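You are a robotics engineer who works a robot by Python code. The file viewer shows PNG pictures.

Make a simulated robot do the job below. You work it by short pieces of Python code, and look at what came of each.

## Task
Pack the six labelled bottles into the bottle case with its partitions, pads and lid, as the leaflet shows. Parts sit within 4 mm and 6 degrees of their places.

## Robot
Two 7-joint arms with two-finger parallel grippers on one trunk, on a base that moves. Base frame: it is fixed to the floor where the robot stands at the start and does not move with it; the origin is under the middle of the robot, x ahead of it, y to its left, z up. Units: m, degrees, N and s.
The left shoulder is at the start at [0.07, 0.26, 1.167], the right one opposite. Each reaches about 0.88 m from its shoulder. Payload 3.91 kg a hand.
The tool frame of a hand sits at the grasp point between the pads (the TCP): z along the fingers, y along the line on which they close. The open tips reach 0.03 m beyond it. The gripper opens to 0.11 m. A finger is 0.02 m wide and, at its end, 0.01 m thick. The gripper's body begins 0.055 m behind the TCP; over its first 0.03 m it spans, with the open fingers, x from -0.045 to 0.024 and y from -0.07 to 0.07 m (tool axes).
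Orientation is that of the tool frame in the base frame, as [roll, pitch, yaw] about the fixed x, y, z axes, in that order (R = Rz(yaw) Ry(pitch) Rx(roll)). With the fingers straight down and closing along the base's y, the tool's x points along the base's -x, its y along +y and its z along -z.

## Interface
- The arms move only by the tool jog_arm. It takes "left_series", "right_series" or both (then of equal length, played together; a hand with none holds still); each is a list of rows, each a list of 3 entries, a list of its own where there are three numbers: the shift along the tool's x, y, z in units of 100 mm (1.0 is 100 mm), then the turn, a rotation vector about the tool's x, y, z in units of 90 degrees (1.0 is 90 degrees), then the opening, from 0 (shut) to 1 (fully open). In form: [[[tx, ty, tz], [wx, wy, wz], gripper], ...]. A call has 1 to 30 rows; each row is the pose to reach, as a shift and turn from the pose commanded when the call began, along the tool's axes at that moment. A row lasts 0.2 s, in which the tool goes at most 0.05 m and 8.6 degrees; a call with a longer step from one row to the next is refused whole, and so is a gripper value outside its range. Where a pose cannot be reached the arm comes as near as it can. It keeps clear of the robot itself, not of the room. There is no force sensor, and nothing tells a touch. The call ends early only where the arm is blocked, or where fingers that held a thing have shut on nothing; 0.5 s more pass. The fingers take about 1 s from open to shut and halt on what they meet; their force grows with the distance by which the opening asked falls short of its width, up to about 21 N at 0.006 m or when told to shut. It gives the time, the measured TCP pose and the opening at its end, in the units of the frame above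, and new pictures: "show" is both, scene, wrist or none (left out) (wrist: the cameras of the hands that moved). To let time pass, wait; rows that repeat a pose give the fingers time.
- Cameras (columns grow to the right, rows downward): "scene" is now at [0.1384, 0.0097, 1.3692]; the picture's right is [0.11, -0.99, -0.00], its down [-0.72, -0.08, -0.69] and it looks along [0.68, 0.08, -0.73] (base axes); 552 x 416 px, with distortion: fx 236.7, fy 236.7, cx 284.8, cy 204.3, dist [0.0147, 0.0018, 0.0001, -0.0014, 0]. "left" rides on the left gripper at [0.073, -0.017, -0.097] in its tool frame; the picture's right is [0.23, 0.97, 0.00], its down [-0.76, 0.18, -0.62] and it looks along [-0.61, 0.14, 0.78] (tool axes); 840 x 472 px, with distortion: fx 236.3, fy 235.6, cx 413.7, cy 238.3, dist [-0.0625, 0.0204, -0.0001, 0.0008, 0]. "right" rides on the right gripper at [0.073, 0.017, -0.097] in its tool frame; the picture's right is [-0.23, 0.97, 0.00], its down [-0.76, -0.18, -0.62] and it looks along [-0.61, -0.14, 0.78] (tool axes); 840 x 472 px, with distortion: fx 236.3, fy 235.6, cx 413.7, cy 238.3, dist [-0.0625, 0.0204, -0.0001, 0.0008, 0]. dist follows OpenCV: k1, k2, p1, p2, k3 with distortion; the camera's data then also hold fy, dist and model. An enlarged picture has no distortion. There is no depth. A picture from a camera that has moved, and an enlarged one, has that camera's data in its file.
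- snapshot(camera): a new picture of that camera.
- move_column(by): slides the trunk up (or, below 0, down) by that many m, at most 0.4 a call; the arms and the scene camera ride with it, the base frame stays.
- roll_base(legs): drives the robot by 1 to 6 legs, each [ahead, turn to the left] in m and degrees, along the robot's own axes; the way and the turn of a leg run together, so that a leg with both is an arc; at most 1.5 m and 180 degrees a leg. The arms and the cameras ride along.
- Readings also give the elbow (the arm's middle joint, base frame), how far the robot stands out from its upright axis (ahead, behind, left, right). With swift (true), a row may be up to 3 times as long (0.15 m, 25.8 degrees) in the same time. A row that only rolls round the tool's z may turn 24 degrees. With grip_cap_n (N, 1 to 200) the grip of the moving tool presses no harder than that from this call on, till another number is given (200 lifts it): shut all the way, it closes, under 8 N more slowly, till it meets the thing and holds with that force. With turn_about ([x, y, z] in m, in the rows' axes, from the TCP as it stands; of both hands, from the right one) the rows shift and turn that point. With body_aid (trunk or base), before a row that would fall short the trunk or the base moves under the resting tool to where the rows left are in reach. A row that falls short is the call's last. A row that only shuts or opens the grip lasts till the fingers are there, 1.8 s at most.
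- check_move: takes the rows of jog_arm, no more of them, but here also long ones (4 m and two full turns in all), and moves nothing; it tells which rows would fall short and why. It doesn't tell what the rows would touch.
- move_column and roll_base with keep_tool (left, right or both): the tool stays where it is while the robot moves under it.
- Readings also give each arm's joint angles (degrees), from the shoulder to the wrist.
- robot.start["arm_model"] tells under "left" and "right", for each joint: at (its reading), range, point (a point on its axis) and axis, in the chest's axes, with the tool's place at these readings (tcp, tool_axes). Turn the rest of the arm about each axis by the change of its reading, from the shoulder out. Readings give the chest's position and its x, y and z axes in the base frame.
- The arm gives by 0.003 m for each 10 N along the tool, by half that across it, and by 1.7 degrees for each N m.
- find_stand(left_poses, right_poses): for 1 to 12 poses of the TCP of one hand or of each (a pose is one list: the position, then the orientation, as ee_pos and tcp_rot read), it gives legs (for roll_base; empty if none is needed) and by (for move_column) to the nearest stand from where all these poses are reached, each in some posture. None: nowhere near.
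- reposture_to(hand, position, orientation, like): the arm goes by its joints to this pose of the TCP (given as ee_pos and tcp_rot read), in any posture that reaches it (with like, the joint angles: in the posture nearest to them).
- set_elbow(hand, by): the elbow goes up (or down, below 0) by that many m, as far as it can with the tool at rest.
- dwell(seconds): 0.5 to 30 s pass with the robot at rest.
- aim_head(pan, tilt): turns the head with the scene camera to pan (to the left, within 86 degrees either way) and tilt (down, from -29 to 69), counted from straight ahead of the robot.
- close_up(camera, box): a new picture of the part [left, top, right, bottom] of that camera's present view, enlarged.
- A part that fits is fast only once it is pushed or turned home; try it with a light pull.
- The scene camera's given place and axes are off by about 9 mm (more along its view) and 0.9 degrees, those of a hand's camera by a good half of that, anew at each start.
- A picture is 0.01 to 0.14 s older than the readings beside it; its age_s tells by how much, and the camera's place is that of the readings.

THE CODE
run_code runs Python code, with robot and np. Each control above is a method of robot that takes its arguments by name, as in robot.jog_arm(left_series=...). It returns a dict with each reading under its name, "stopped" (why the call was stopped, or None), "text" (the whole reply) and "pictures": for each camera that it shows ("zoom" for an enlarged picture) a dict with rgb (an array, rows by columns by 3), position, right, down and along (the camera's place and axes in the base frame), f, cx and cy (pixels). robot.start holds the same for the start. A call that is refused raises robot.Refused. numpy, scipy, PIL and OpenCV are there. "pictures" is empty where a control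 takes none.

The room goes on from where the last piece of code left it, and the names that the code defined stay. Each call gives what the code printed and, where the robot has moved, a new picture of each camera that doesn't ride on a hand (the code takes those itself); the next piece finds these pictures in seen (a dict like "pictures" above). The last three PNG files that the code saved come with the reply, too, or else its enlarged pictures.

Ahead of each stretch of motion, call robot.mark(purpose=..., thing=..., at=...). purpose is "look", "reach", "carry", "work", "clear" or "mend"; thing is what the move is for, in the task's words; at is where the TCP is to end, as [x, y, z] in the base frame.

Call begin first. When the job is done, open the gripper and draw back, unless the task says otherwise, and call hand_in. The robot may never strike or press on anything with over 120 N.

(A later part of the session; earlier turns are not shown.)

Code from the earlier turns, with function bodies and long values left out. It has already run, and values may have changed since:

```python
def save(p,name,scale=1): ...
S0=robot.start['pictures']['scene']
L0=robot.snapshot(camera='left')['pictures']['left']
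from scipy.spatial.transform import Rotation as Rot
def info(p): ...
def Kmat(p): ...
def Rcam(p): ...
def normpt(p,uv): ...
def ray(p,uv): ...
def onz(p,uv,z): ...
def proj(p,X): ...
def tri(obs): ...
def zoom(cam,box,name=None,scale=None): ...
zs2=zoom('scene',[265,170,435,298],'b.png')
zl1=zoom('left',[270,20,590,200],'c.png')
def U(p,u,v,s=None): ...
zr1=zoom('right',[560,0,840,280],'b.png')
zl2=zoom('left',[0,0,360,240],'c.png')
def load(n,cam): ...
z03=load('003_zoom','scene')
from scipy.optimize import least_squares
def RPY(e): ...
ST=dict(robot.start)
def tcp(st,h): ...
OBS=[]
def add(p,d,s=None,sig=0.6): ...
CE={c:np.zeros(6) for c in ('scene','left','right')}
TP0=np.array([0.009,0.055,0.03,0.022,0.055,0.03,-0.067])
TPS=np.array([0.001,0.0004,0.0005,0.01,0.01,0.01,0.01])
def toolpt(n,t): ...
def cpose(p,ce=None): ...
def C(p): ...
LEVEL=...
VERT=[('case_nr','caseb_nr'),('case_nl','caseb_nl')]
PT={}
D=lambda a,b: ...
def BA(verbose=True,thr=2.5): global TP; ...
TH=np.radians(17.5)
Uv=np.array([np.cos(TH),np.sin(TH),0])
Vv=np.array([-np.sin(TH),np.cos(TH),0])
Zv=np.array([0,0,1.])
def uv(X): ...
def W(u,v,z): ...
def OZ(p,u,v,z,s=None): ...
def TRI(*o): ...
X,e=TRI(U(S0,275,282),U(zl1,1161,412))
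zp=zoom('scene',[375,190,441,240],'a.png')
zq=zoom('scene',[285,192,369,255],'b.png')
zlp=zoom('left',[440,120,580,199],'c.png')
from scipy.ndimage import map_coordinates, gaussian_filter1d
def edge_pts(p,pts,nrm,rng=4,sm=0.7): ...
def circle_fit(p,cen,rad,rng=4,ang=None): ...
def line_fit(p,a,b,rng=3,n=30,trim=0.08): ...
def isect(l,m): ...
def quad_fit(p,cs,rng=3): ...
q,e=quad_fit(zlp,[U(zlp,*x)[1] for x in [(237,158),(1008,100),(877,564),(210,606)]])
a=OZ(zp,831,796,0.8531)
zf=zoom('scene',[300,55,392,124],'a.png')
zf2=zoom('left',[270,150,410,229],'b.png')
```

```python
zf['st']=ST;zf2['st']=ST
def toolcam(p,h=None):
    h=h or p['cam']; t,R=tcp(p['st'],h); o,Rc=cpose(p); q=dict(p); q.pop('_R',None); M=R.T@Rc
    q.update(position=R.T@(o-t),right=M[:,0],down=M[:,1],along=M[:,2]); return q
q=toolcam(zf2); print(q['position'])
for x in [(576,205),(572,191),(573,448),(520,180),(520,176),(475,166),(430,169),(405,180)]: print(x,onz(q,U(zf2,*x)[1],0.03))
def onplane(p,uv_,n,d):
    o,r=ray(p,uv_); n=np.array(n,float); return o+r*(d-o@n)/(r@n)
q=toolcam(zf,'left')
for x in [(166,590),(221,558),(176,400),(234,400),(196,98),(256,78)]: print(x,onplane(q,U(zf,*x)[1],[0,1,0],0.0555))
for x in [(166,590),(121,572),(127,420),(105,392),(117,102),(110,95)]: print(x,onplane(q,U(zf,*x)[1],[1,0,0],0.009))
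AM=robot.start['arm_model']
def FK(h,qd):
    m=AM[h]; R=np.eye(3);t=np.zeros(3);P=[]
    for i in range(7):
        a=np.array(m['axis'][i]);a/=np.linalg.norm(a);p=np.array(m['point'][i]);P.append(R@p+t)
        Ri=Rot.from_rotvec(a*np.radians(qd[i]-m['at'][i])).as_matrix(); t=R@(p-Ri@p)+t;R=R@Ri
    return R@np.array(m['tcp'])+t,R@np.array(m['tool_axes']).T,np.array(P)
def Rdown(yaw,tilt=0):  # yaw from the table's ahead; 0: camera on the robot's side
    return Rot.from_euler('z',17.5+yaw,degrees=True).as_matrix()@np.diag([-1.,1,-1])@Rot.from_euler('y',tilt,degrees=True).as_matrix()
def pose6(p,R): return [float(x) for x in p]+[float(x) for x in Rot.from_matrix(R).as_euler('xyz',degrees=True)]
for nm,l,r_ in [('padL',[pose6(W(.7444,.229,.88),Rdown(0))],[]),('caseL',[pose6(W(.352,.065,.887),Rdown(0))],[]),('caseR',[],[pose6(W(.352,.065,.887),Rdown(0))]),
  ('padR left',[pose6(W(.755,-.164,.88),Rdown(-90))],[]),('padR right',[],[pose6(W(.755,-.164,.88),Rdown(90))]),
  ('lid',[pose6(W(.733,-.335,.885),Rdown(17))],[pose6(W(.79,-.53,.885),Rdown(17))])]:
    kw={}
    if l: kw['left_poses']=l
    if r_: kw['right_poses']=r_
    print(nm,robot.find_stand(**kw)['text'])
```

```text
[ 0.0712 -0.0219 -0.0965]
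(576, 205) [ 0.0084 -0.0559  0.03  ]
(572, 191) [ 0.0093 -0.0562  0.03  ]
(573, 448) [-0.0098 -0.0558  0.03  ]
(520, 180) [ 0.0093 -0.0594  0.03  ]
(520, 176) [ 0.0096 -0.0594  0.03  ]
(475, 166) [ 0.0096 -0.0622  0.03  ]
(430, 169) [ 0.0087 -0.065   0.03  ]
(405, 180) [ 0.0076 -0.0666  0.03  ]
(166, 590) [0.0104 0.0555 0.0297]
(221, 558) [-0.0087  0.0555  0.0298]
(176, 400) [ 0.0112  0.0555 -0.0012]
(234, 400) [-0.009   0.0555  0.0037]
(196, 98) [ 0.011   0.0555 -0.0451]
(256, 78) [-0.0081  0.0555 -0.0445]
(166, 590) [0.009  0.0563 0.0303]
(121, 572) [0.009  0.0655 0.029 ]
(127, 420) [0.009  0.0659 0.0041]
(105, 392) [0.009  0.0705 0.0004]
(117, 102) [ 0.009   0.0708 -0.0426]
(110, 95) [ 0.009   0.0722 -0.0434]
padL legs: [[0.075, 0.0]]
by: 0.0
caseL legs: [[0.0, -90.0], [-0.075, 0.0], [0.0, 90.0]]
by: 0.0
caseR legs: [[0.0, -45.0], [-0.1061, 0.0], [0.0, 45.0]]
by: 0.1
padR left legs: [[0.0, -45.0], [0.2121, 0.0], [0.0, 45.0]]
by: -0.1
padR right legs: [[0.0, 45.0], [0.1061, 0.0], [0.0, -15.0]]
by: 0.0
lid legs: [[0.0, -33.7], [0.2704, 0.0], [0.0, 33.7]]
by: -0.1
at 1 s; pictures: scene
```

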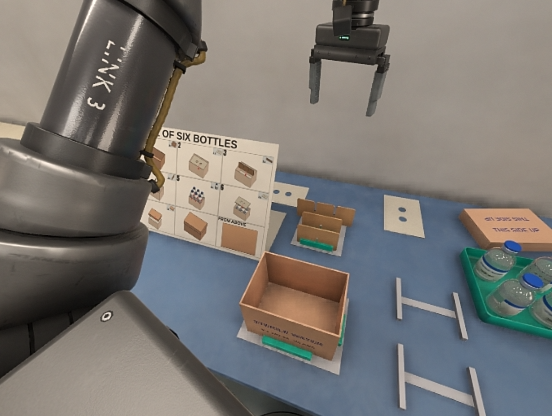

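```python
import time
def rod(a,t):
    K=np.array([[0,-a[2],a[1]],[a[2],0,-a[0]],[-a[1],a[0],0]]); return np.eye(3)+np.sin(t)*K+(1-np.cos(t))*K@K
MM={h:dict(a=np.array(AM[h]['axis'])/np.linalg.norm(AM[h]['axis'],axis=1)[:,None],p=np.array(AM[h]['point']),at=np.radians(AM[h]['at']),rg=np.radians(AM[h]['range']),t=np.array(AM[h]['tcp']),R=np.array(AM[h]['tool_axes']).T) for h in ('left','right')}
for m in MM.values():
    m['K']=np.array([[[0,-a[2],a[1]],[a[2],0,-a[0]],[-a[1],a[0],0]] for a in m['a']]); m['K2']=m['K']@m['K']
def FKb(h,Q):
    m=MM[h];n=len(Q);R=np.tile(np.eye(3),(n,1,1));t=np.zeros((n,3));P=np.zeros((n,7,3));A=np.zeros((n,7,3));d=Q-m['at']
    for i in range(7):
        P[:,i]=R@m['p'][i]+t;A[:,i]=R@m['a'][i]
        Ri=np.eye(3)+np.sin(d[:,i])[:,None,None]*m['K'][i]+(1-np.cos(d[:,i]))[:,None,None]*m['K2'][i]
        R=R@Ri;t=P[:,i]-R@m['p'][i]
    return R@m['t']+t,R@m['R'],P,A
def IKb(h,T,RT,Q,margin=3,it=60):
    m=MM[h];lo=m['rg'][:,0]+np.radians(margin);hi=m['rg'][:,1]-np.radians(margin);Q=np.clip(Q,lo,hi)
    for k in range(it):
        t,R,P,A=FKb(h,Q);e=np.c_[T-t,0.3*Rot.from_matrix(RT@R.transpose(0,2,1)).as_rotvec()]
        J=np.concatenate([np.cross(A,t[:,None]-P),0.3*A],2).transpose(0,2,1)
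        for rep in range(2):
            dq=(J.transpose(0,2,1)@np.linalg.solve(J@J.transpose(0,2,1)+2e-4*np.eye(6),e[...,None]))[...,0]
            if rep==0:
                blk=((Q<=lo+1e-9)&(dq<0))|((Q>=hi-1e-9)&(dq>0));J=J*(~blk)[:,None,:]
        dq*=np.minimum(1,0.4/(np.abs(dq).max(1)+1e-12))[:,None];Q=np.clip(Q+dq,lo,hi)
    t,R,P,A=FKb(h,Q);e=np.c_[T-t,0.3*Rot.from_matrix(RT@R.transpose(0,2,1)).as_rotvec()]
    return Q,np.linalg.norm(e,axis=1),P
print(FKb('left',np.zeros((1,7))))
rng_=np.random.default_rng(0)
t0=time.time()
xs=np.arange(0.15,0.8,0.05);ys=np.arange(0.6,-0.31,-0.05)
for dz in (-0.39,-0.29,-0.19,-0.09):
    T=np.array([[x,y,dz] for x in xs for y in ys]);ns=6
    Q=np.radians([100,30,-120,70,-50,60,100])+rng_.normal(0,0.6,(len(T)*ns,7))
    Q,e,P=IKb('left',np.repeat(T,ns,0),np.diag([-1.,1,-1]),Q,it=40)
    ok=(e<5e-4).reshape(len(xs),len(ys),ns).any(2)
    print('dz',dz,'y from .6 to -.3')
    for x,o in list(zip(xs,ok))[::-1]: print('%.2f'%x,''.join('#' if k else '.' for k in o))
print(time.time()-t0)
```

```text
(array([[ 0.07  ,  0.2604, -0.8778]]), array([[[-1.    ,  0.    ,  0.0002],
        [ 0.    ,  1.    ,  0.    ],
        [-0.0002,  0.    , -1.    ]]]), array([[[ 0.0698,  0.1879,  0.0001],
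        [ 0.0698,  0.2602,  0.0001],
        [ 0.0698,  0.2603, -0.1134],
        [ 0.1009,  0.2602, -0.3783],
        [ 0.07  ,  0.2603, -0.6103],
        [ 0.07  ,  0.2603, -0.6878],
        [ 0.07  ,  0.2603, -0.7428]]]), array([[[ 0.    , -1.    ,  0.0001],
        [ 1.    ,  0.    ,  0.0001],
        [-0.0001,  0.    ,  1.    ],
        [-0.    , -1.    , -0.    ],
        [ 1.    ,  0.    ,  0.0001],
        [-0.    , -1.    , -0.    ],
        [-0.0002, -0.    ,  1.    ]]]))
dz -0.39 y from .6 to -.3
0.75 ...................
0.70 ...................
0.65 ..##########.......
0.60 ##############.....
0.55 ##############.....
0.50 ###############....
0.45 #########..........
0.40 #######............
0.35 ######....#........
0.30 ######..#.....#....
0.25 #####..............
0.20 ####.......#.......
0.15 ###................
dz -0.29 y from .6 to -.3
0.75 ...................
0.70 .....#####.........
0.65 ..###########......
0.60 ##############.....
0.55 ##############.....
0.50 #########..........
0.45 #######............
0.40 ######.............
0.35 ######.............
0.30 ####...............
0.25 ###................
0.20 ##.................
0.15 ##.................
dz -0.19 y from .6 to -.3
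0.75 ...................
0.70 ......###..........
0.65 ..###########......
0.60 .#############.....
0.55 ##############.....
0.50 ########...........
0.45 #######.......#....
0.40 ######..#..........
0.35 ##.##..............
0.30 ####.........#.....
0.25 ###................
0.20 ##.................
0.15 ##.................
dz -0.09 y from .6 to -.3
0.75 ...................
0.70 ...................
0.65 ....########.......
0.60 ..###########......
0.55 ..############.....
0.50 #########..........
0.45 ...####............
0.40 .#.###........#....
0.35 ##.###.............
0.30 .##................
0.25 .##................
0.20 #..................
0.15 ##.................
2.0879533290863037
at 1 s; pictures: none, as the robot has not moved
```

```python
def rseed(h,n): m=MM[h]; return rng_.uniform(m['rg'][:,0],m['rg'][:,1],(n,7))
for dz in (-0.49,-0.39,-0.29,-0.19):
    T=np.array([[x,y,dz] for x in xs for y in ys]);ns=30
    Q,e,P=IKb('left',np.repeat(T,ns,0),np.diag([-1.,1,-1]),rseed('left',len(T)*ns),it=50)
    ok=(e<5e-4).reshape(len(xs),len(ys),ns).sum(2)
    print('dz',dz,'y from .6 to -.3')
    for x,o in list(zip(xs,ok))[::-1]: print('%.2f'%x,''.join(str(min(9,k)) if k else '.' for k in o))
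def sols(h,T,R,n=300):
    Q,e,P=IKb(h,np.tile(T,(n,1)),R,rseed(h,n),it=80); k=e<5e-4
    A=np.c_[np.degrees(Q[k]),P[k,3]*100]; A=A[np.argsort(A[:,-1])]
    return A
for T in ([.32,.17,-.28],[.45,.1,-.28],[.64,.44,-.29]):
    A=sols('left',T,Rdown(0));print(T,len(A));print(A[::max(1,len(A)//10)].round(0))
```

```text
dz -0.49 y from .6 to -.3
0.75 ...................
0.70 ...................
0.65 ...999999999.......
0.60 .999999999899......
0.55 99999999796999.....
0.50 99994999999999.....
0.45 999999899999999....
0.40 999999989869989....
0.35 9999999645859997...
0.30 9999999887996895...
0.25 9999999587676599...
0.20 9999999991988689...
0.15 99999999999956687..
dz -0.39 y from .6 to -.3
0.75 ...................
0.70 ...75987896........
0.65 .598999999995......
0.60 99999794459992.....
0.55 99693977465599.....
0.50 999784561626669....
0.45 997963268..163.....
0.40 9998745..2.3336....
0.35 999986..252162.....
0.30 999979443341336....
0.25 99999.....5422.....
0.20 9999.......2.......
0.15 999................
dz -0.29 y from .6 to -.3
0.75 ......546..........
0.70 ..9499998967.......
0.65 4896368793137......
0.60 96755647742341.....
0.55 99999643373833.....
0.50 899999646..543.....
0.45 8999985...13544....
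0.40 999999...233631....
0.35 9999993.3454464....
0.30 9999.......554.....
0.25 999..........4.....
0.20 99.................
0.15 97.................
dz -0.19 y from .6 to -.3
0.75 .....73949.........
0.70 ..85749896948......
0.65 5696577431143......
0.60 85994297754332.....
0.55 99999642322436.....
0.50 99999973..45423....
0.45 9988986..1.2245....
0.40 999999..2.22343....
0.35 97999....333532....
0.30 9999.......4324....
0.25 989.........27.....
0.20 99.................
0.15 99.................
[0.32, 0.17, -0.28] 0
[]
[0.45, 0.1, -0.28] 25
[[  94.   15.  -99.  112.  -81.    1. -156.   44.   33.    2.]
 [  94.   15.  -99.  112.  -81.    1. -156.   44.   33.    2.]
 [  95.   15. -100.  112.  -81.    1. -156.   44.   33.    2.]
 [  95.   15. -100.  112.  -80.    1. -156.   44.   33.    3.]
 [  95.   15. -100.  112.  -80.    1. -156.   44.   33.    3.]
 [  98.   15. -104.  112.  -76.    2. -156.   44.   33.    4.]
 [ 107.   11. -119.  114.  -61.    6. -153.   43.   31.   10.]
 [ 116.    5. -133.  115.  -44.    9. -150.   42.   27.   15.]
 [ 118.    4. -136.  115.  -40.    9. -149.   42.   26.   16.]
 [ 118.    3. -136.  115.  -40.    9. -149.   42.   26.   16.]
 [ 118.    3. -137.  115.  -39.    9. -149.   41.   26.   16.]
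 [ 121.    0. -142.  115.  -33.   10. -147.   41.   24.   17.]
 [ 122.   -1. -144.  115.  -30.   10. -146.   40.   23.   18.]]
[0.64, 0.44, -0.29] 73
[[  92.   33. -106.   45.  -81.   12.  120.   40.   44.    1.]
 [  92.   33. -106.   45.  -81.   12.  120.   40.   44.    1.]
 [  92.   33. -106.   45.  -81.   12.  120.   40.   44.    1.]
 [  92.    2.  105.   45.   81.   12. -120.   45.   31.    1.]
 [  93.   33. -107.   45.  -80.   13.  121.   40.   44.    1.]
 [  94.    2.  111.   48.   77.   17. -124.   45.   31.    2.]
 [  98.   32. -122.   51.  -72.   22.  128.   40.   44.    3.]
 [  99.   32. -125.   53.  -69.   24.  130.   40.   44.    3.]
 [ 103.   30. -137.   57.  -60.   30.  138.   40.   43.    5.]
 [ 105.   29. -144.   59.  -53.   34.  143.   40.   43.    6.]
 [ 106.    7.  144.   63.   43.   37. -151.   44.   32.    8.]]
at 1 s; pictures: none, as the robot has not moved
```

```python
robot.mark(purpose="look",thing="bottle case and parts",at=[0.5838,0.2452,1.2325])
r=robot.aim_head(pan=8,tilt=63)
ST=r
S2=r['pictures']['scene'];S2['cam']='scene';S2['st']=ST
def Z(cam,box,name=None):
    p=zoom(cam,box,name);p['st']=ST;return p
def SN(cam,name=None):
    p=robot.snapshot(camera=cam)['pictures'][cam];p['cam']=cam;p['st']=ST
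    if name: save(p,name,2 if cam=='scene' else 1.5)
    return p
save(S2,'a.png',2);print(info(S2)['position'])
```

```text
[0.1185 0.0096 1.3466]
at 3 s; pictures: scene, a.png
```

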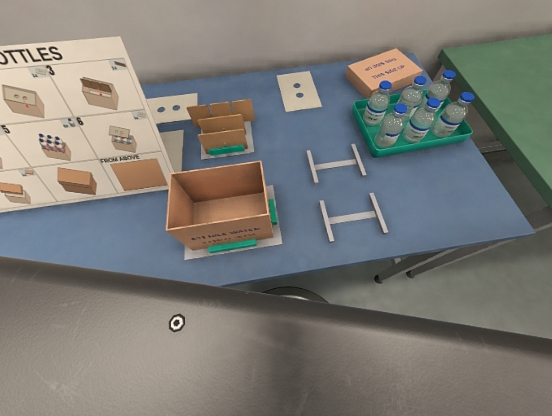

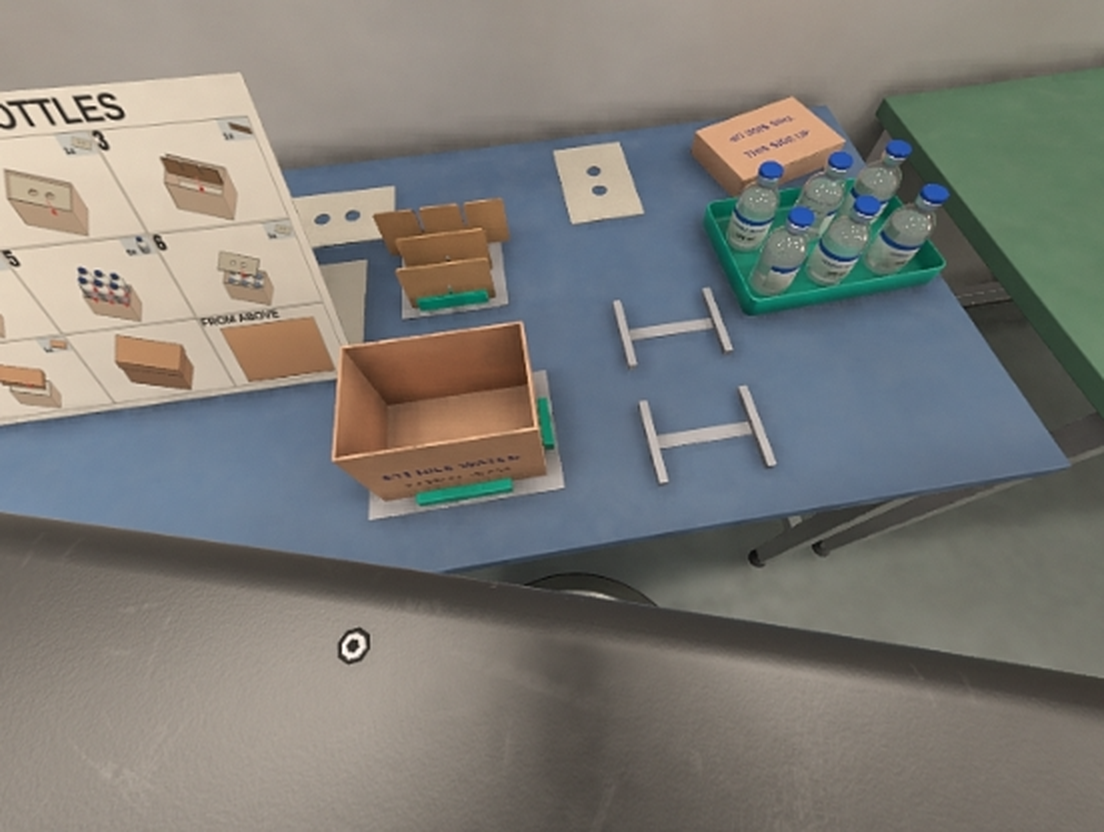

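```python
def chest_local(X,R,stand):
    u,v,hd,z=stand; Rb=Rot.from_euler('z',17.5+hd,degrees=True).as_matrix(); o=W(u,v,z)
    return Rb.T@(X-o),Rb.T@R,o,Rb
def seg_leaf(Pw):
    # distance of forearm axis from the leaflet's top edge
    t=np.linspace(0,1,30)[:,None]; S=np.r_[Pw[3]+(Pw[4]-Pw[3])*t,Pw[4]+(Pw[5]-Pw[4])*t]
    u=S@Uv;v=S@Vv
    return np.sqrt((u-.613)**2+np.maximum(0,.185-v)**2+(S[:,2]-1.114)**2).min()
q0=np.radians(ST['left_joint angles'])
for adv in (0,0.04,0.08):
  for z in (1.169,1.22,1.27,1.32):
    stand=(adv*np.cos(TH),-adv*np.sin(TH),-17.5,z)
    T,R,o,Rb=chest_local(W(.7444,.229,.88),Rdown(180),stand)
    Q,e,P=IKb('left',np.tile(T,(60,1)),R,np.radians([100,30,-125,60,-60,30,-40])+rng_.normal(0,.4,(60,7)))
    k=(e<5e-4)&(Q[:,2]<0)
    if not k.any(): print(adv,z,'none');continue
    d=np.array([seg_leaf(p@Rb.T+o) for p in P[k]]);print(adv,z,d.min().round(3),d.max().round(3),np.degrees(Q[k][d.argmax()]).round(0),np.degrees(Q[k][d.argmin()]).round(0))
for z in (1.169,1.27):
  for h,X,yaw in (('left',W(.352,.065,.887),180),('left',W(.352,.065,1.05),180),('left',W(.352,.065,.934),90),('right',W(.324,.12,.98),90),('right',W(.324,.12,1.13),90)):
    T,R,o,Rb=chest_local(X,Rdown(yaw),(0,0,-17.5,z));A=sols(h,T,R);print(z,h,uv(X),yaw,len(A));print(A[::max(1,len(A)//5)].round(0))
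```

```text
0 1.169 0.048 0.061 [ 105.   29. -144.   59.  -54.   34.  -38.] [  92.   32. -106.   44.  -81.   12.  -60.]
0 1.22 0.058 0.068 [  99.   28. -144.   56.  -49.   32.  -37.] [  88.   31. -108.   41.  -75.   13.  -60.]
0 1.27 0.06 0.071 [  91.   27. -141.   49.  -48.   31.  -39.] [ 78.  20. -83.   5. -79.  -4. -88.]
0 1.32 0.047 0.07 [  83.   24. -139.   39.  -47.   32.  -42.] [  73.   15. -126.    6.  -65.   36.  -68.]
0.04 1.169 0.053 0.077 [ 110.   35. -144.   74.  -52.   26.  -33.] [  93.   42. -103.   64.  -81.    7.  -50.]
0.04 1.22 0.057 0.084 [ 103.   34. -144.   71.  -48.   24.  -32.] [ 84.  41. -94.  59. -81.   0. -54.]
0.04 1.27 0.061 0.089 [  96.   33. -143.   66.  -45.   23.  -33.] [ 75.  39. -86.  52. -79.  -6. -60.]
0.04 1.32 0.064 0.092 [  88.   32. -138.   59.  -45.   21.  -36.] [ 67.  35. -73.  41. -78. -15. -70.]
0.08 1.169 0.056 0.088 [ 113.   41. -144.   85.  -53.   20.  -29.] [  94.   48. -103.   79.  -81.    4.  -42.]
0.08 1.22 0.059 0.097 [ 107.   40. -144.   83.  -48.   18.  -29.] [ 83.  48. -93.  74. -81.  -2. -46.]
0.08 1.27 0.071 0.103 [ 100.   38. -144.   79.  -44.   16.  -29.] [ 77.  46. -91.  70. -76.  -5. -49.]
0.08 1.32 0.085 0.106 [  93.   36. -144.   73.  -39.   16.  -30.] [ 73.  44. -94.  64. -70.  -4. -52.]
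1.169 left [0.352 0.065 0.887] 180 0
[]
1.169 left [0.352 0.065 1.05 ] 180 0
[]
1.169 left [0.352 0.065 0.934] 90 0
[]
1.169 right [0.324 0.12  0.98 ] 90 0
[]
1.169 right [0.324 0.12  1.13 ] 90 0
[]
1.27 left [0.352 0.065 0.887] 180 57
[[  79.   21. -109.  136.  -81.  -23.   42.   43.   37.   -8.]
 [  81.   21. -111.  136.  -79.  -23.   42.   43.   37.   -7.]
 [  82.   20. -113.  136.  -76.  -23.   42.   43.   36.   -6.]
 [  93.   14. -129.  135.  -59.  -24.   41.   44.   33.   -0.]
 [ 100.    7. -142.  135.  -43.  -25.   40.   45.   29.    4.]
 [ 101.    5. -144.  135.  -41.  -25.   40.   45.   28.    5.]]
1.27 left [0.352 0.065 1.05 ] 180 0
[]
1.27 left [0.352 0.065 0.934] 90 47
[[ 100.   14. -126.  141.  -60.  -18.  -44.   44.   33.    5.]
 [ 100.   14. -126.  141.  -60.  -18.  -44.   44.   33.    5.]
 [ 102.   13. -129.  141.  -57.  -19.  -44.   44.   32.    6.]
 [ 109.    6. -141.  140.  -41.  -20.  -46.   44.   28.   10.]
 [ 111.    4. -144.  140.  -37.  -20.  -47.   43.   27.   11.]
 [ 111.    4. -144.  140.  -37.  -20.  -47.   43.   27.   11.]]
1.27 right [0.324 0.12  0.98 ] 90 0
[]
1.27 right [0.324 0.12  1.13 ] 90 0
[]
at 3 s; pictures: none, as the robot has not moved
```

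```python
from scipy.spatial.transform import Slerp
GR={'left':1.0,'right':1.0}
def mkpath(p0,R0,g0,wps,blend=0.03):
    # dense path through waypoints (pos,R,g) with rounded corners
    P=[np.array(p0)];Rs=[R0];G=[g0]
    for w in wps:
        P.append(np.array(w[0],float));Rs.append(w[1] if len(w)>1 and w[1] is not None else Rs[-1]);G.append(w[2] if len(w)>2 and w[2] is not None else G[-1])
    L=[max(np.linalg.norm(P[i+1]-P[i]),np.degrees(Rot.from_matrix(Rs[i].T@Rs[i+1]).magnitude())*0.005,1e-4) for i in range(len(P)-1)]
    s=np.r_[0,np.cumsum(L)];ss=np.linspace(0,s[-1],600);P=np.array(P)
    X=np.stack([np.interp(ss,s,P[:,i]) for i in range(3)],1)
    for i in range(1,len(P)-1):
        b=min(blend,L[i-1]*.45,L[i]*.45);k=np.abs(ss-s[i])<b;t=((ss[k]-s[i]+b)/(2*b))[:,None]
        A=P[i]+(P[i-1]-P[i])*b/L[i-1];B=P[i]+(P[i+1]-P[i])*b/L[i];X[k]=(1-t)**2*A+2*t*(1-t)*P[i]+t**2*B
    return X,Slerp(s,Rot.from_matrix(Rs))(np.clip(ss,0,s[-1])),np.interp(ss,s,G)
def rows_for(h,wps,v=0.04,w=8.2,blend=0.03,n=None,start=None):
    p0,R0=start or tcp(ST,h);X,Rr,G=mkpath(p0,R0,GR[h],wps,blend)
    c=np.r_[0,np.cumsum(np.maximum(np.linalg.norm(np.diff(X,axis=0),axis=1)/v,np.degrees((Rr[:-1].inv()*Rr[1:]).magnitude())/w)+1e-9)]
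    if n is None: n=1 if c[-1]<0.5 else int(np.ceil(c[-1]*1.03+1.5))
    sp=np.minimum(1,np.minimum(np.arange(n)+1,n-np.arange(n))*0.4);f=np.cumsum(sp)/sp.sum()
    ii=np.minimum(np.searchsorted(c,f*c[-1]-1e-12),len(c)-1);ii[-1]=len(c)-1;rows=[];prev=np.zeros(3)
    for i in ii:
        rv=(Rot.from_matrix(R0).inv()*Rr[i]).as_rotvec();m=np.linalg.norm(rv)
        if m>1e-6:
            alt=rv*(m-2*np.pi)/m
            if np.linalg.norm(alt-prev)<np.linalg.norm(rv-prev): rv=alt
        prev=rv
        rows.append([[float(x) for x in R0.T@(X[i]-p0)*10],[float(x) for x in np.degrees(rv)/90],float(np.clip(G[i],0,1))])
    return rows
def att(R):
    yaw=np.degrees(np.arctan2(-R[0,1],R[1,1]))-17.5
    return np.array([(yaw+180)%360-180,np.degrees(R[:,2]@Uv),np.degrees(R[:,2]@Vv)])
def rep(h):
    p,R=tcp(ST,h);print(h,'uvz',uv(p),'yaw,lean',att(R).round(2),'w',ST[h+'_gripper_width'],'q',ST[h+'_joint angles'],'chest z',ST['chest position'][2],'t',ST['t'],'STOP: '+str(ST['stopped']) if ST['stopped'] else '')
def jog(h,rows,**kw):
    global ST
    ST=robot.jog_arm(**{h+'_series':rows},**kw);GR[h]=rows[-1][2];rep(h);return ST
def go(h,wps,v=0.04,w=8.2,blend=0.03,n=None,**kw):
    rows=rows_for(h,wps,v,w,blend,n);assert len(rows)<=30,len(rows);return jog(h,rows,**kw)
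def chk(h,wps,v=0.04,w=8.2,blend=0.03):
    rows=rows_for(h,wps,v,w,blend);print(len(rows),'rows:',robot.check_move(**{h+'_series':rows})['text'])
def mark(purpose,thing,at): robot.mark(purpose=purpose,thing=thing,at=[float(x) for x in at])
padL=W(.7444,.2292,.8531)
wp=[(padL*[1,1,0]+[-0.08,0,1.2],Rdown(180),0.034/0.11)]
chk('left',wp)
print(rows_for('left',wp)[-1])
```

```text
22 rows: left hand would fall short: row 16, 17, 18, 19, 20, 21, 22 (row 16: joint 3, 5 at its end (1 is at the shoulder); short by 0.008 m and 5.0 degrees; another posture of the arm reaches the last pose; with body_aid the robot looks for a place from which the rows are in reach)
[[0.22774871109399217, 1.9718029868103808, 0.3284419439304035], [0.00024251485515951426, -0.0015756443145243076, 1.8055549263841395], 0.30909090909090914]
at 3 s; pictures: scene
```

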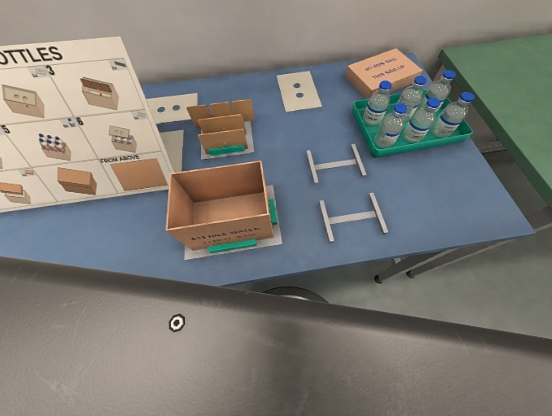

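```python
wp=[(np.array([0.59,0.265,1.13]),Rdown(180),0.034/0.11)]
t=robot.check_move(left_series=rows_for('left',wp))['text'];print(t)
if 'short' not in t:
    mark('reach','bottom pad',padL+[0,0,0.028])
    go('left',wp)
    L1=SN('left','a.png')
    p,R=tcp(ST,'left');print(R.T@(L1['position']-p),R.T@Rcam(L1))
    p,R=tcp(L0['st'],'left');print(R.T@(L0['position']-p),R.T@Rcam(L0))
```

```text
every row is in reach
left uvz [0.642  0.0729 1.1296] yaw,lean [180.    0.2   0. ] w 0.0337 q [134.6, 17.1, -137.8, 79.6, -67.5, 46.8, -18.8] chest z 1.1693 t 7.4 
[ 0.0732 -0.0182 -0.0963] [[ 0.2266 -0.7614 -0.6074]
 [ 0.974   0.177   0.1416]
 [-0.0003 -0.6237  0.7817]]
[ 0.0736 -0.0173 -0.096 ] [[ 0.2283 -0.7608 -0.6076]
 [ 0.9736  0.1793  0.1414]
 [ 0.0014 -0.6238  0.7816]]
at 7 s; pictures: scene, a.png
```

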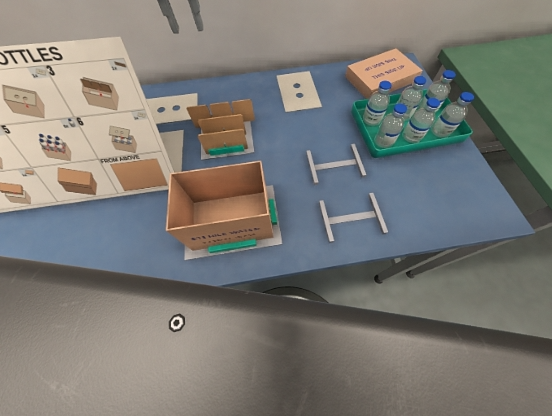

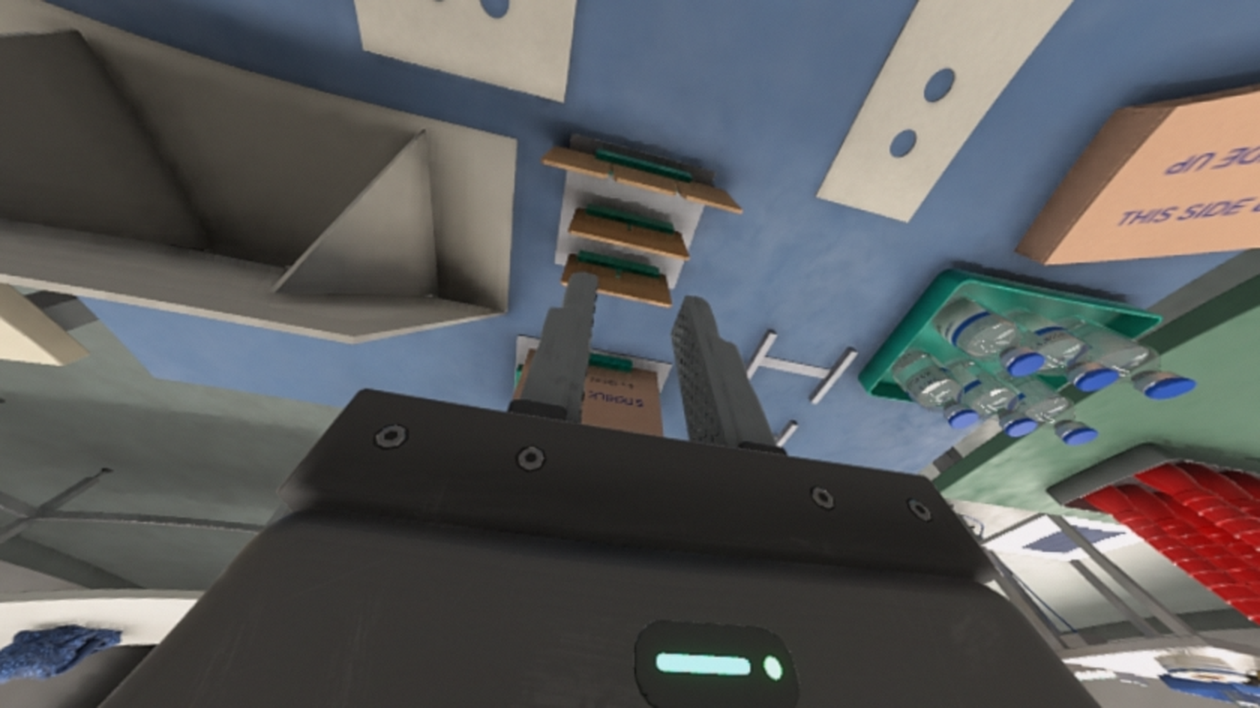

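```python
def Zat(cam,X,name=None,pad=12,minw=None):
    s=SN(cam);q=proj(C(s),X);H,Wd=s['rgb'].shape[:2]
    lo=q.min(0)-pad;hi=q.max(0)+pad;c=(lo+hi)/2;w=max(hi[0]-lo[0],(hi[1]-lo[1])*Wd/H,minw or Wd/6);w=min(w,Wd);h=w*H/Wd
    l=np.clip(c[0]-w/2,0,Wd-w);t=np.clip(c[1]-h/2,0,H-h)
    return Z(cam,[l,t,l+w,t+h],name)
def corner(p,c,a,b,L=0.04,rng=5):
    q=C(p);A=c+(a-c)*L/np.linalg.norm(a-c);B=c+(b-c)*L/np.linalg.norm(b-c);pc,pa,pb=proj(q,[c,A,B])
    l=line_fit(p,pc,pa,rng,trim=0.15);m=line_fit(p,pc,pb,rng,trim=0.15);x=isect(l,m);return x,x-pc,max(l[2],m[2])
NB={'nl':('nr','fl'),'nr':('nl','fr'),'fl':('nl','fr'),'fr':('nr','fl')}
def meas(p,names,rng=5,sig=0.3,L=0.04):
    for n in names:
        o,k=n.split('_')
        if k[0]=='h':
            c,r,e=circle_fit(p,PT[n],0.0115,rng);x=proj(C(p),c)[0];d=x-proj(C(p),PT[n])[0];e=e*1e3
        else: x,d,e=corner(p,PT[n],PT[o+'_'+NB[k][0]],PT[o+'_'+NB[k][1]],L,rng)
        print(n,x.round(1),d.round(1),round(e,2))
        if e<0.35: OBS.append((n,p,tuple(x),sig))
G=lambda o,ks='nl nr fl fr': [o+'_'+k for k in ks.split()]
PP=lambda ns: np.array([PT[n] for n in ns])
OBS[:]=[o for o in OBS if not o[0].startswith('pad')]
meas(zp,G('padR','nl nr fl fr h1 h2'));meas(z03,G('padR','nl nr fl fr h1 h2')+G('padL','fr h1 h2'),3);meas(zs2,G('padL','fr h1 h2'),3)
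meas(zlp,G('padL','nl nr fl fr h1 h2'));meas(zl1,G('padR','nl nr'),3);meas(zl2,G('padR','fl'),3);meas(zr1,G('padR','nl nr fl h1 h2'),2)
z=Z('left',[530,0,730,160]);meas(z,G('padR','nl nr h1 h2'),8)
z=Z('left',[220,0,400,100]);meas(z,G('padL','nl nr'),8)
z=Zat('scene',PP(G('padR')));meas(z,G('padR','nl nr fl fr h1 h2'),6)
z=Zat('scene',PP(G('padL')));meas(z,G('padL','fr h1 h2'),6)
za=Z('left',[330,75,520,225],'a.png')
zb=Zat('scene',PP(G('case')+['fix_nl','fix_nr']),'b.png',pad=5)
zc=Z('scene',[135,0,227,69],'c.png')
```

```text
padR_nl [ 75.9 330.4] [-0.8  1.2] 0.06
padR_nr [415.2 398.7] [1.2 1.9] 0.06
padR_fl [76.8 37.7] [-0.8  0.3] 0.07
padR_fr [365.8  86.5] [0.2 0.5] 0.07
padR_h1 [233.  241.2] [0.3 0.5] 0.03
padR_h2 [227.  162.1] [0.5 1.1] 0.05
padR_nl [406.7 129.7] [-0.5  0.2] 0.05
padR_nr [504.5 114.7] [0.3 0.2] 0.08
padR_fl [381.6  38.3] [-0.5 -0.2] 0.05
padR_fr [467.3  26.6] [-0.  -0.2] 0.06
padR_h1 [443.5  86.1] [-0.1 -0.2] 0.09
padR_h2 [435.2  62.6] [-0.1 -0.1] 0.1
padL_fr [171.1  85.4] [-0.4 -0.1] 0.06
padL_h1 [110.6 124.7] [-0.2 -0.1] 0.09
padL_h2 [ 69.2 130.3] [-0.1 -0.2] 0.08
padL_fr [143.7  58.3] [-0.5 -0. ] 0.07
padL_h1 [75.1 78.2] [-0.2 -0. ] 0.07
padL_h2 [36.4 70.7] [-0.2  0. ] 0.1
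padL_nl [671.6  66.5] [-0.  0.] 0.07
padL_nr [157.6 105.4] [-0.1 -0. ] 0.09
padL_fl [583.7 376.4] [-0.   0.1] 0.04
padL_fr [139.1 404.7] [ 0.2 -0. ] 0.14
padL_h1 [321.3 253.6] [-1.1  0.5] 0.05
padL_h2 [446.9 244.9] [-1.2  0.5] 0.04
padR_nl [175.9 310.9] [-0.2 -0.2] 0.08
padR_nr [ 39.8 324.1] [-1.2 -0.4] 0.07
padR_fl [748.1 415.4] [-0.3  0.6] 0.06
padR_nl [521.6 345.8] [ 0.6 -0.2] 0.07
padR_nr [410.3 384.6] [-0.4 -0. ] 0.05
padR_fl [492.8 433.1] [-0.1  1. ] 0.04
padR_h1 [456.1 399.2] [-0.3  0.6] 0.08
padR_h2 [451.2 420.5] [-0.2  0.6] 0.07
padR_nl [169.  390.6] [-0.1  5. ] 0.05
padR_nr [350.3 436.6] [-0.   5.6] 0.03
padR_h1 [343.8 282.4] [0.7 5.2] 0.04
padR_h2 [416.1 167.2] [0.1 7.3] 0.04
padL_nl [109.6 150.8] [6.9 6.8] 0.06
padL_nr [723.7 326.9] [4.3 7.4] 0.14
padR_nl [194.5 334.2] [-1.   1.3] 0.04
padR_nr [412.8 302.9] [0.3 1.6] 0.04
padR_fl [139.8 117.6] [-1.   0.4] 0.04
padR_fr [337.5  91.2] [-0.4  0.5] 0.03
padR_h1 [278.7 234.4] [-0.4  0.6] 0.04
padR_h2 [261.6 178.1] [-0.1  0.9] 0.04
padL_fr [456.5 114.2] [-0.5  0.5] 0.08
padL_h1 [329.7 203.9] [-0.7  0.3] 0.04
padL_h2 [239.4 215.3] [-0.7  0.2] 0.04
at 7 s; pictures: a.png, b.png, c.png
```

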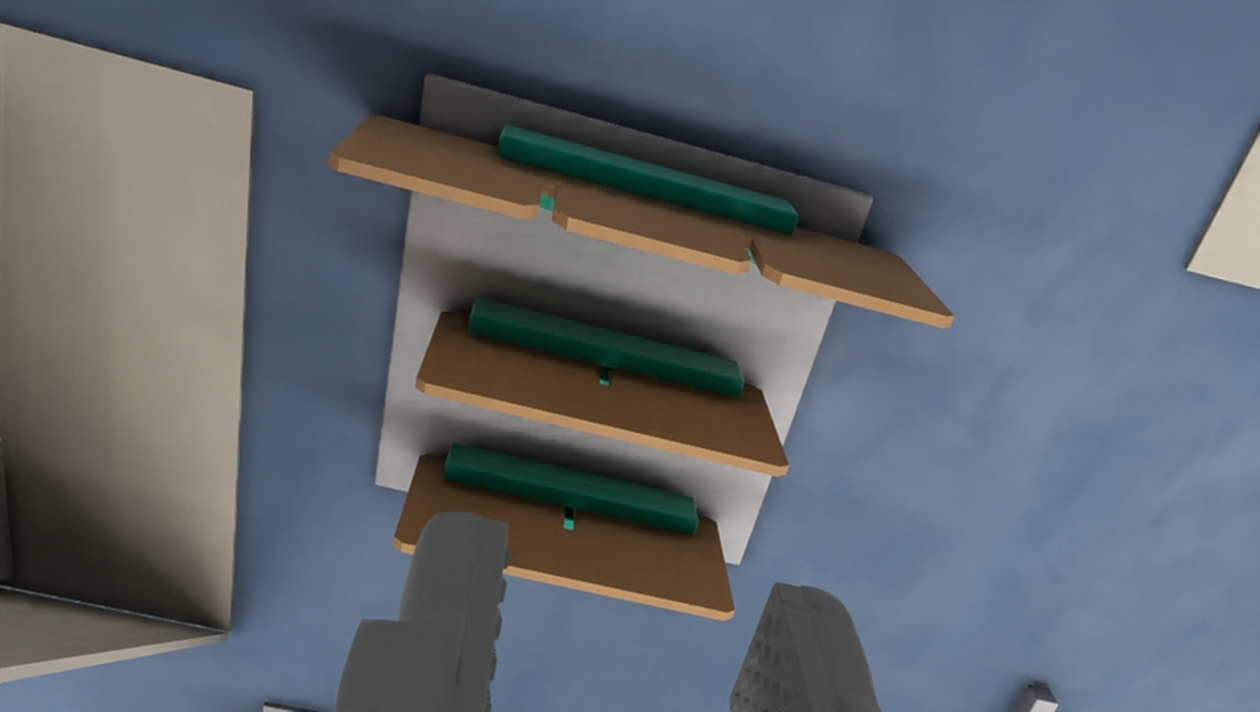

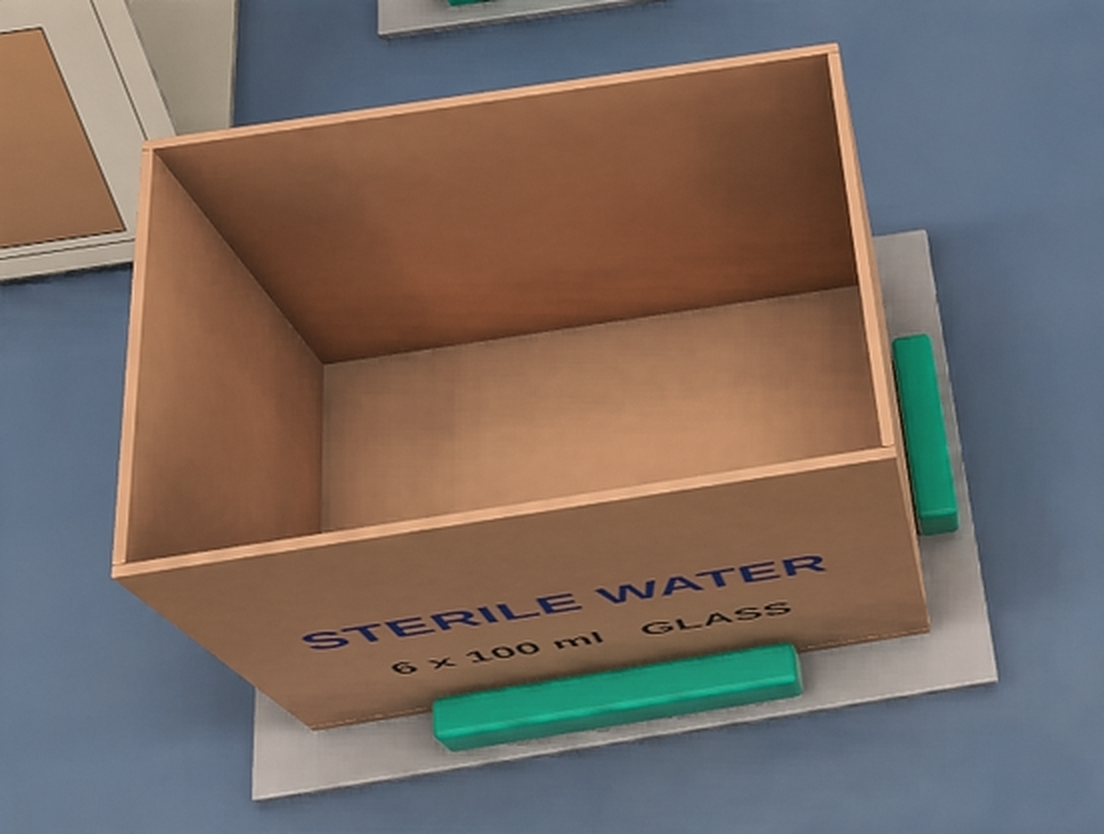

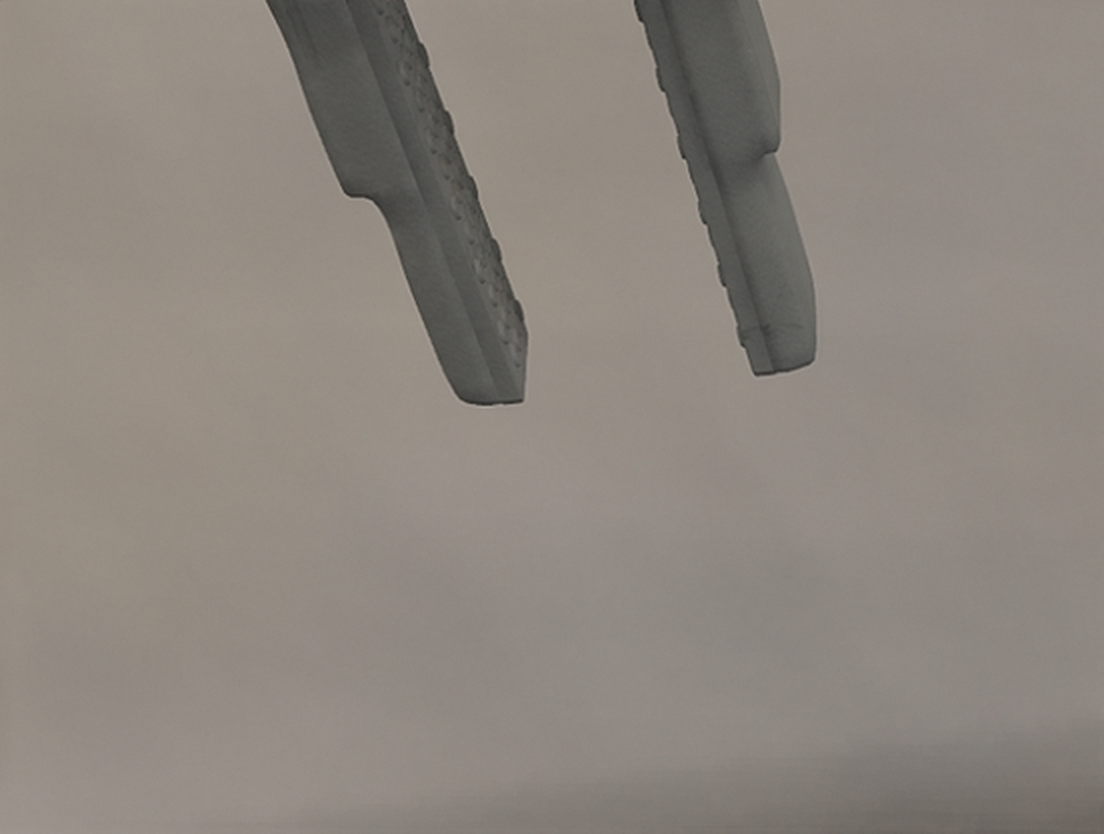

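```python
def mount(h):
    s=1 if h=='left' else -1;a=np.radians(13.17)*s;b=np.radians(38.59)
    r=np.array([np.sin(a),np.cos(a),0]);o=np.array([np.cos(a),-np.sin(a),0]);al=-o*np.sin(b)+Zv*np.cos(b)
    return o*0.075+[0,0,-0.0965],np.array([r,np.cross(al,r),al]).T
def toolcam(p,h=None):
    h=h or p['cam'];q=dict(p);q.pop('_R',None)
    if h==p['cam']:
        o,M=mount(h);e=CE[h];o=o+M@e[3:];M=M@Rot.from_rotvec(e[:3]).as_matrix()
    else:
        t,R=tcp(p['st'],h);o,Rc=cpose(p);M=R.T@Rc;o=R.T@(o-t)
    q.update(position=o,right=M[:,0],down=M[:,1],along=M[:,2]);return q
def toolpt(n,t,w=0.11):
    if n.startswith('tip'): y=t[1]-0.055+w/2; return np.array([t[0] if n[4]=='n' else -t[0], y if n[3]=='P' else -y, t[2]])
    return np.array([t[3],{'s1':t[4],'s2':t[5],'s3':-t[5],'s4':-t[4]}[n],t[6]])
def BA(verbose=True,thr=2.5):
    global TP
    names=sorted({o[0] for o in OBS if not o[0].startswith('T')}); idx={n:i for i,n in enumerate(names)}
    for n in names:
        if n not in PT:
            os_=[(C(x[1]),x[2]) for x in OBS if x[0]==n];ps=np.array([o[0]['position'] for o in os_])
            PT[n]=tri(os_)[0] if np.ptp(ps,axis=0).max()>0.03 else onz(*os_[0],0.86)
    cams=['scene','left','right'];views=[];vi=[];P0=[];R0_=[];tc=[]
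    for i,o in enumerate(OBS):
        p=o[1];own=o[0].startswith('T'+p['cam'])
        if o[0][0]=='T':
            h,n=o[0][1:].split(':');tc.append((i,n,p['st'][h+'_gripper_width'],*((np.zeros(3),np.eye(3)) if own else tcp(p['st'],h))))
        if own: a,b=mount(p['cam']);vi.append(-1)
        else:
            a,b=p['position'],Rcam(p);k=[j for j,v in enumerate(views) if np.linalg.norm(v-np.r_[a,b[:,2]])<6e-4]
            if not k: views.append(np.r_[a,b[:,2]]);k=[len(views)-1]
            vi.append(k[0])
        P0.append(a);R0_.append(b)
    P0=np.array(P0);R0_=np.array(R0_);vi=np.array(vi);ci=np.array([cams.index(o[1]['cam']) for o in OBS]);xi=np.array([idx.get(o[0],0) for o in OBS])
    nn=np.array([normpt(o[1],o[2])[:2] for o in OBS]); w=np.array([o[1]['f']/o[3] for o in OBS]);nv=len(views);n0=25+6*nv
    def un(x): return x[:18].reshape(3,6),x[18:25],np.r_[x[25:n0],np.zeros(6)].reshape(-1,6),x[n0:].reshape(-1,3)
    lv=[[idx[n] for n in g if n in idx] for g in LEVEL]
    def f(x):
        ce,t,ve,P=un(x); X=P[xi].copy()
        for i,n,wd,tp,tR in tc: X[i]=tp+tR@toolpt(n,t,wd)
        c=np.einsum('ni,nij->nj',X-P0,R0_)-ce[ci,3:]-ve[vi,3:];c=c-np.cross(ve[vi,:3],c)
        c=np.einsum('ni,nij->nj',c,Rot.from_rotvec(ce[:,:3]).as_matrix()[ci])
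        r=[((c[:,:2]/c[:,2:]-nn)*w[:,None]).ravel(),(ce/(np.array([[1],[.6],[.6]])*np.array([.012,.012,.012,.006,.006,.009]))).ravel(),(t-TP0)/TPS,(ve/[.001,.001,.001,.0004,.0004,.0004]).ravel()]
        for g in lv:
            if len(g): z=P[g,2]; r.append((z-z.mean())/0.0001)
        for a,b in VERT: r.append((P[idx[a]]-P[idx[b]])[:2]/0.0002)
        return np.concatenate(r)
    x0=np.concatenate([CE[c] for c in cams]+[TP,np.zeros(6*nv)]+[PT[n] for n in names])
    s=least_squares(f,x0,method='lm',max_nfev=6000)
    s=least_squares(f,s.x,loss='soft_l1',f_scale=2,x_scale=0.001,max_nfev=12)
    ce,TP,ve,P=un(s.x); CE.update({k:v.copy() for k,v in zip(cams,ce)})
    cov=np.sqrt(np.diag(np.linalg.pinv(s.jac.T@s.jac)))
    for n in names: PT[n]=P[idx[n]].copy()
    r=s.fun[:2*len(OBS)].reshape(-1,2); print('rms',r.std(),'view noise',np.degrees(ve[:-1,:3].std()),ve[:-1,3:].std())
    for i,c in enumerate(cams): print(c,np.degrees(CE[c][:3]).round(2),(CE[c][3:]*1e3).round(1),'+-',np.degrees(cov[6*i:6*i+3]).round(2),(cov[6*i+3:6*i+6]*1e3).round(1))
    print('TP',TP);k=0
    for o,rr in zip(OBS,r):
        if np.abs(rr).max()>thr and k<25: print('big',o[0],o[1]['cam'],np.round(o[2]),rr.round(1));k+=1
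    if verbose:
        for n in names: print(n,uv(PT[n]),(cov[n0+3*idx[n]:n0+3+3*idx[n]]*1e3).round(1))
add(zb,dict(case_fl=(143,142),case_fr=(837,43),case_nl=(111,578),case_nr=(895,457),fix_nl=(252,799),fix_nr=(998,680),fix_fr=(927,229),caseb_nr=(930,632),caseb_nl=(315,731),rack_nl=(378,35)))
add(za,dict(rack_nl=(375,485),rack_nr=(740,566),leafbase=(253,91)))
add(zc,{'Tleft:tipMf':(524,403),'Tleft:tipMn':(528,336),'Tleft:tipPf':(754,376)},sig=1.5)
BA()
for o in ('padL','padR','lid','case'): print(o,D(o+'_nl',o+'_nr'),D(o+'_fl',o+'_fr'),D(o+'_nl',o+'_fl'),D(o+'_nr',o+'_fr'))
print('inner',[uv(OZ(zb,*x,PT['case_nl'][2])) for x in [(153,150),(828,54),(127,562),(881,446)]])
print('floor',uv(onplane(C(zb),U(zb,324,365)[1],Uv,PT['case_fl']@Uv-0.0027)))
for n,a,b,c in [('Ll',(177,87),(337,164),(800,423)),('Lr',(914,233),(948,322),(421,452)),('Lm1',(432,138),(568,224),(663,434)),('Lm2',(639,179),(740,268),(557,442)),('S2l',(244,260),(424,389),(737,289)),('S2r',(742,365),(783,471),(470,312)),('S1l',(178,427),(402,548),(745,121)),('S1r',(704,546),(728,616),(450,150))]:
    X,e=TRI(U(zq,*a),U(za,*b),U(zl1,*c));PT[n]=X;print(n,uv(X),e)
```

```text
rms 0.6826989191124905 view noise 0.02906367995334045 0.00017983733708322984
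scene [-0.13 -1.08  0.34] [ 2.  -5.4 -1.1] +- [0.06 0.06 0.06] [0.6 0.6 0.7]
left [-0.02 -0.47 -0.29] [-5.2  0.9  0.8] +- [0.07 0.06 0.06] [0.1 0.4 0.5]
right [ 0.64 -0.18  0.12] [-4.2 -1.1  9.4] +- [0.08 0.06 0.06] [0.1 0.4 0.5]
TP [ 0.0093  0.0558  0.0299  0.0231  0.0459  0.0252 -0.0643]
big H2_lf right [582.  78.] [-0.6 -2.6]
big padL_fr scene [457. 114.] [-2.6  0.3]
big Tleft:tipMf scene [262. 201.] [ 2.5 -0.1]
big Tleft:tipMn scene [264. 168.] [2.5 0.3]
H1_lf [ 0.5113 -0.1453  0.8624] [0.5 0.3 0.7]
H1_ln [ 0.4109 -0.1449  0.8624] [0.6 0.4 0.7]
H1_rf [ 0.5109 -0.2652  0.8624] [0.5 0.4 0.7]
H2_lf [ 0.3615 -0.1448  0.8624] [0.5 0.4 0.7]
b1 [ 0.5931 -0.3458  0.9635] [0.7 0.5 0.7]
b2 [ 0.5928 -0.4339  0.9635] [0.8 0.7 0.7]
b3 [ 0.5985 -0.5096  0.9635] [0.9 0.8 0.7]
b4 [ 0.5108 -0.352   0.9635] [0.6 0.5 0.7]
b5 [ 0.5141 -0.4314  0.9635] [0.7 0.7 0.7]
b6 [ 0.5171 -0.5134  0.9635] [1.  0.8 0.7]
case_fl [0.411  0.1523 0.9766] [0.6 0.6 0.9]
case_fr [ 0.4107 -0.0226  0.9766] [0.6 0.4 0.9]
case_nl [0.2938 0.1529 0.9766] [0.5 0.5 0.8]
case_nr [ 0.2935 -0.0221  0.9766] [0.5 0.4 0.8]
caseb_nl [0.2938 0.1529 0.8541] [0.5 0.5 0.7]
caseb_nr [ 0.2935 -0.0222  0.8541] [0.5 0.4 0.7]
fix_fr [ 0.4273 -0.0395  0.8542] [0.5 0.5 0.7]
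fix_nl [0.277  0.1696 0.8541] [0.5 0.6 0.7]
fix_nr [ 0.2763 -0.0391  0.8541] [0.5 0.5 0.7]
leafbase [0.6513 0.1833 0.8533] [0.4 0.4 0.9]
lid_fl [ 0.7933 -0.3266  0.8856] [1.  0.6 0.9]
lid_fr [ 0.8475 -0.5025  0.8856] [1.2 0.8 0.9]
lid_nl [ 0.6729 -0.3632  0.8856] [0.9 0.6 0.9]
lid_nr [ 0.727  -0.5388  0.8856] [1.1 0.8 0.9]
padL_fl [0.7989 0.3112 0.8533] [0.5 0.6 0.7]
padL_fr [0.7985 0.1442 0.8533] [0.5 0.4 0.7]
padL_h1 [0.744  0.206  0.8533] [0.5 0.5 0.7]
padL_h2 [0.7441 0.2499 0.8533] [0.5 0.5 0.7]
padL_nl [0.6896 0.3115 0.8533] [0.5 0.6 0.7]
padL_nr [0.6891 0.1446 0.8533] [0.4 0.4 0.7]
padR_fl [ 0.8369 -0.1093  0.8533] [0.6 0.4 0.7]
padR_fr [ 0.8384 -0.2187  0.8533] [0.7 0.4 0.7]
padR_h1 [ 0.7322 -0.1655  0.8533] [0.5 0.3 0.7]
padR_h2 [ 0.7762 -0.1649  0.8533] [0.6 0.4 0.7]
padR_nl [ 0.6698 -0.1117  0.8533] [0.5 0.3 0.7]
padR_nr [ 0.6714 -0.2211  0.8533] [0.5 0.3 0.7]
rack_nl [0.5376 0.1342 0.8541] [0.4 0.4 0.7]
rack_nr [ 0.5374 -0.0053  0.8541] [0.4 0.4 0.7]
padL 0.1669 0.1669 0.1093 0.1094
padR 0.1094 0.1094 0.167 0.1669
lid 0.1838 0.184 0.1258 0.1259
case 0.1751 0.1749 0.1172 0.1172
inner [array([0.4078, 0.1498, 0.9766]), array([ 0.4074, -0.0199,  0.9766]), array([0.2965, 0.1498, 0.9766]), array([ 0.296 , -0.0192,  0.9766])]
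floor [0.4083 0.1498 0.8585]
Ll [0.6522 0.1454 0.9244] [0.0003, 0.0002, 0.0002]
Lr [ 0.6518 -0.0167  0.9247] [0.0001, 0.0006, 0.0006]
Lm1 [0.6521 0.0873 0.9244] [0.0003, 0.0003, 0.0006]
Lm2 [0.652  0.0417 0.9245] [0.0002, 0.0007, 0.0009]
S2l [0.6021 0.1168 0.9248] [0.0003, 0.0002, 0.0003]
S2r [0.6021 0.0121 0.9247] [0.0003, 0.0008, 0.0006]
S1l [0.552  0.1171 0.9246] [0.0002, 0.0004, 0.0006]
S1r [0.5521 0.0123 0.9243] [0.0002, 0.0005, 0.0004]
at 7 s; pictures: none, as the robot has not moved
```

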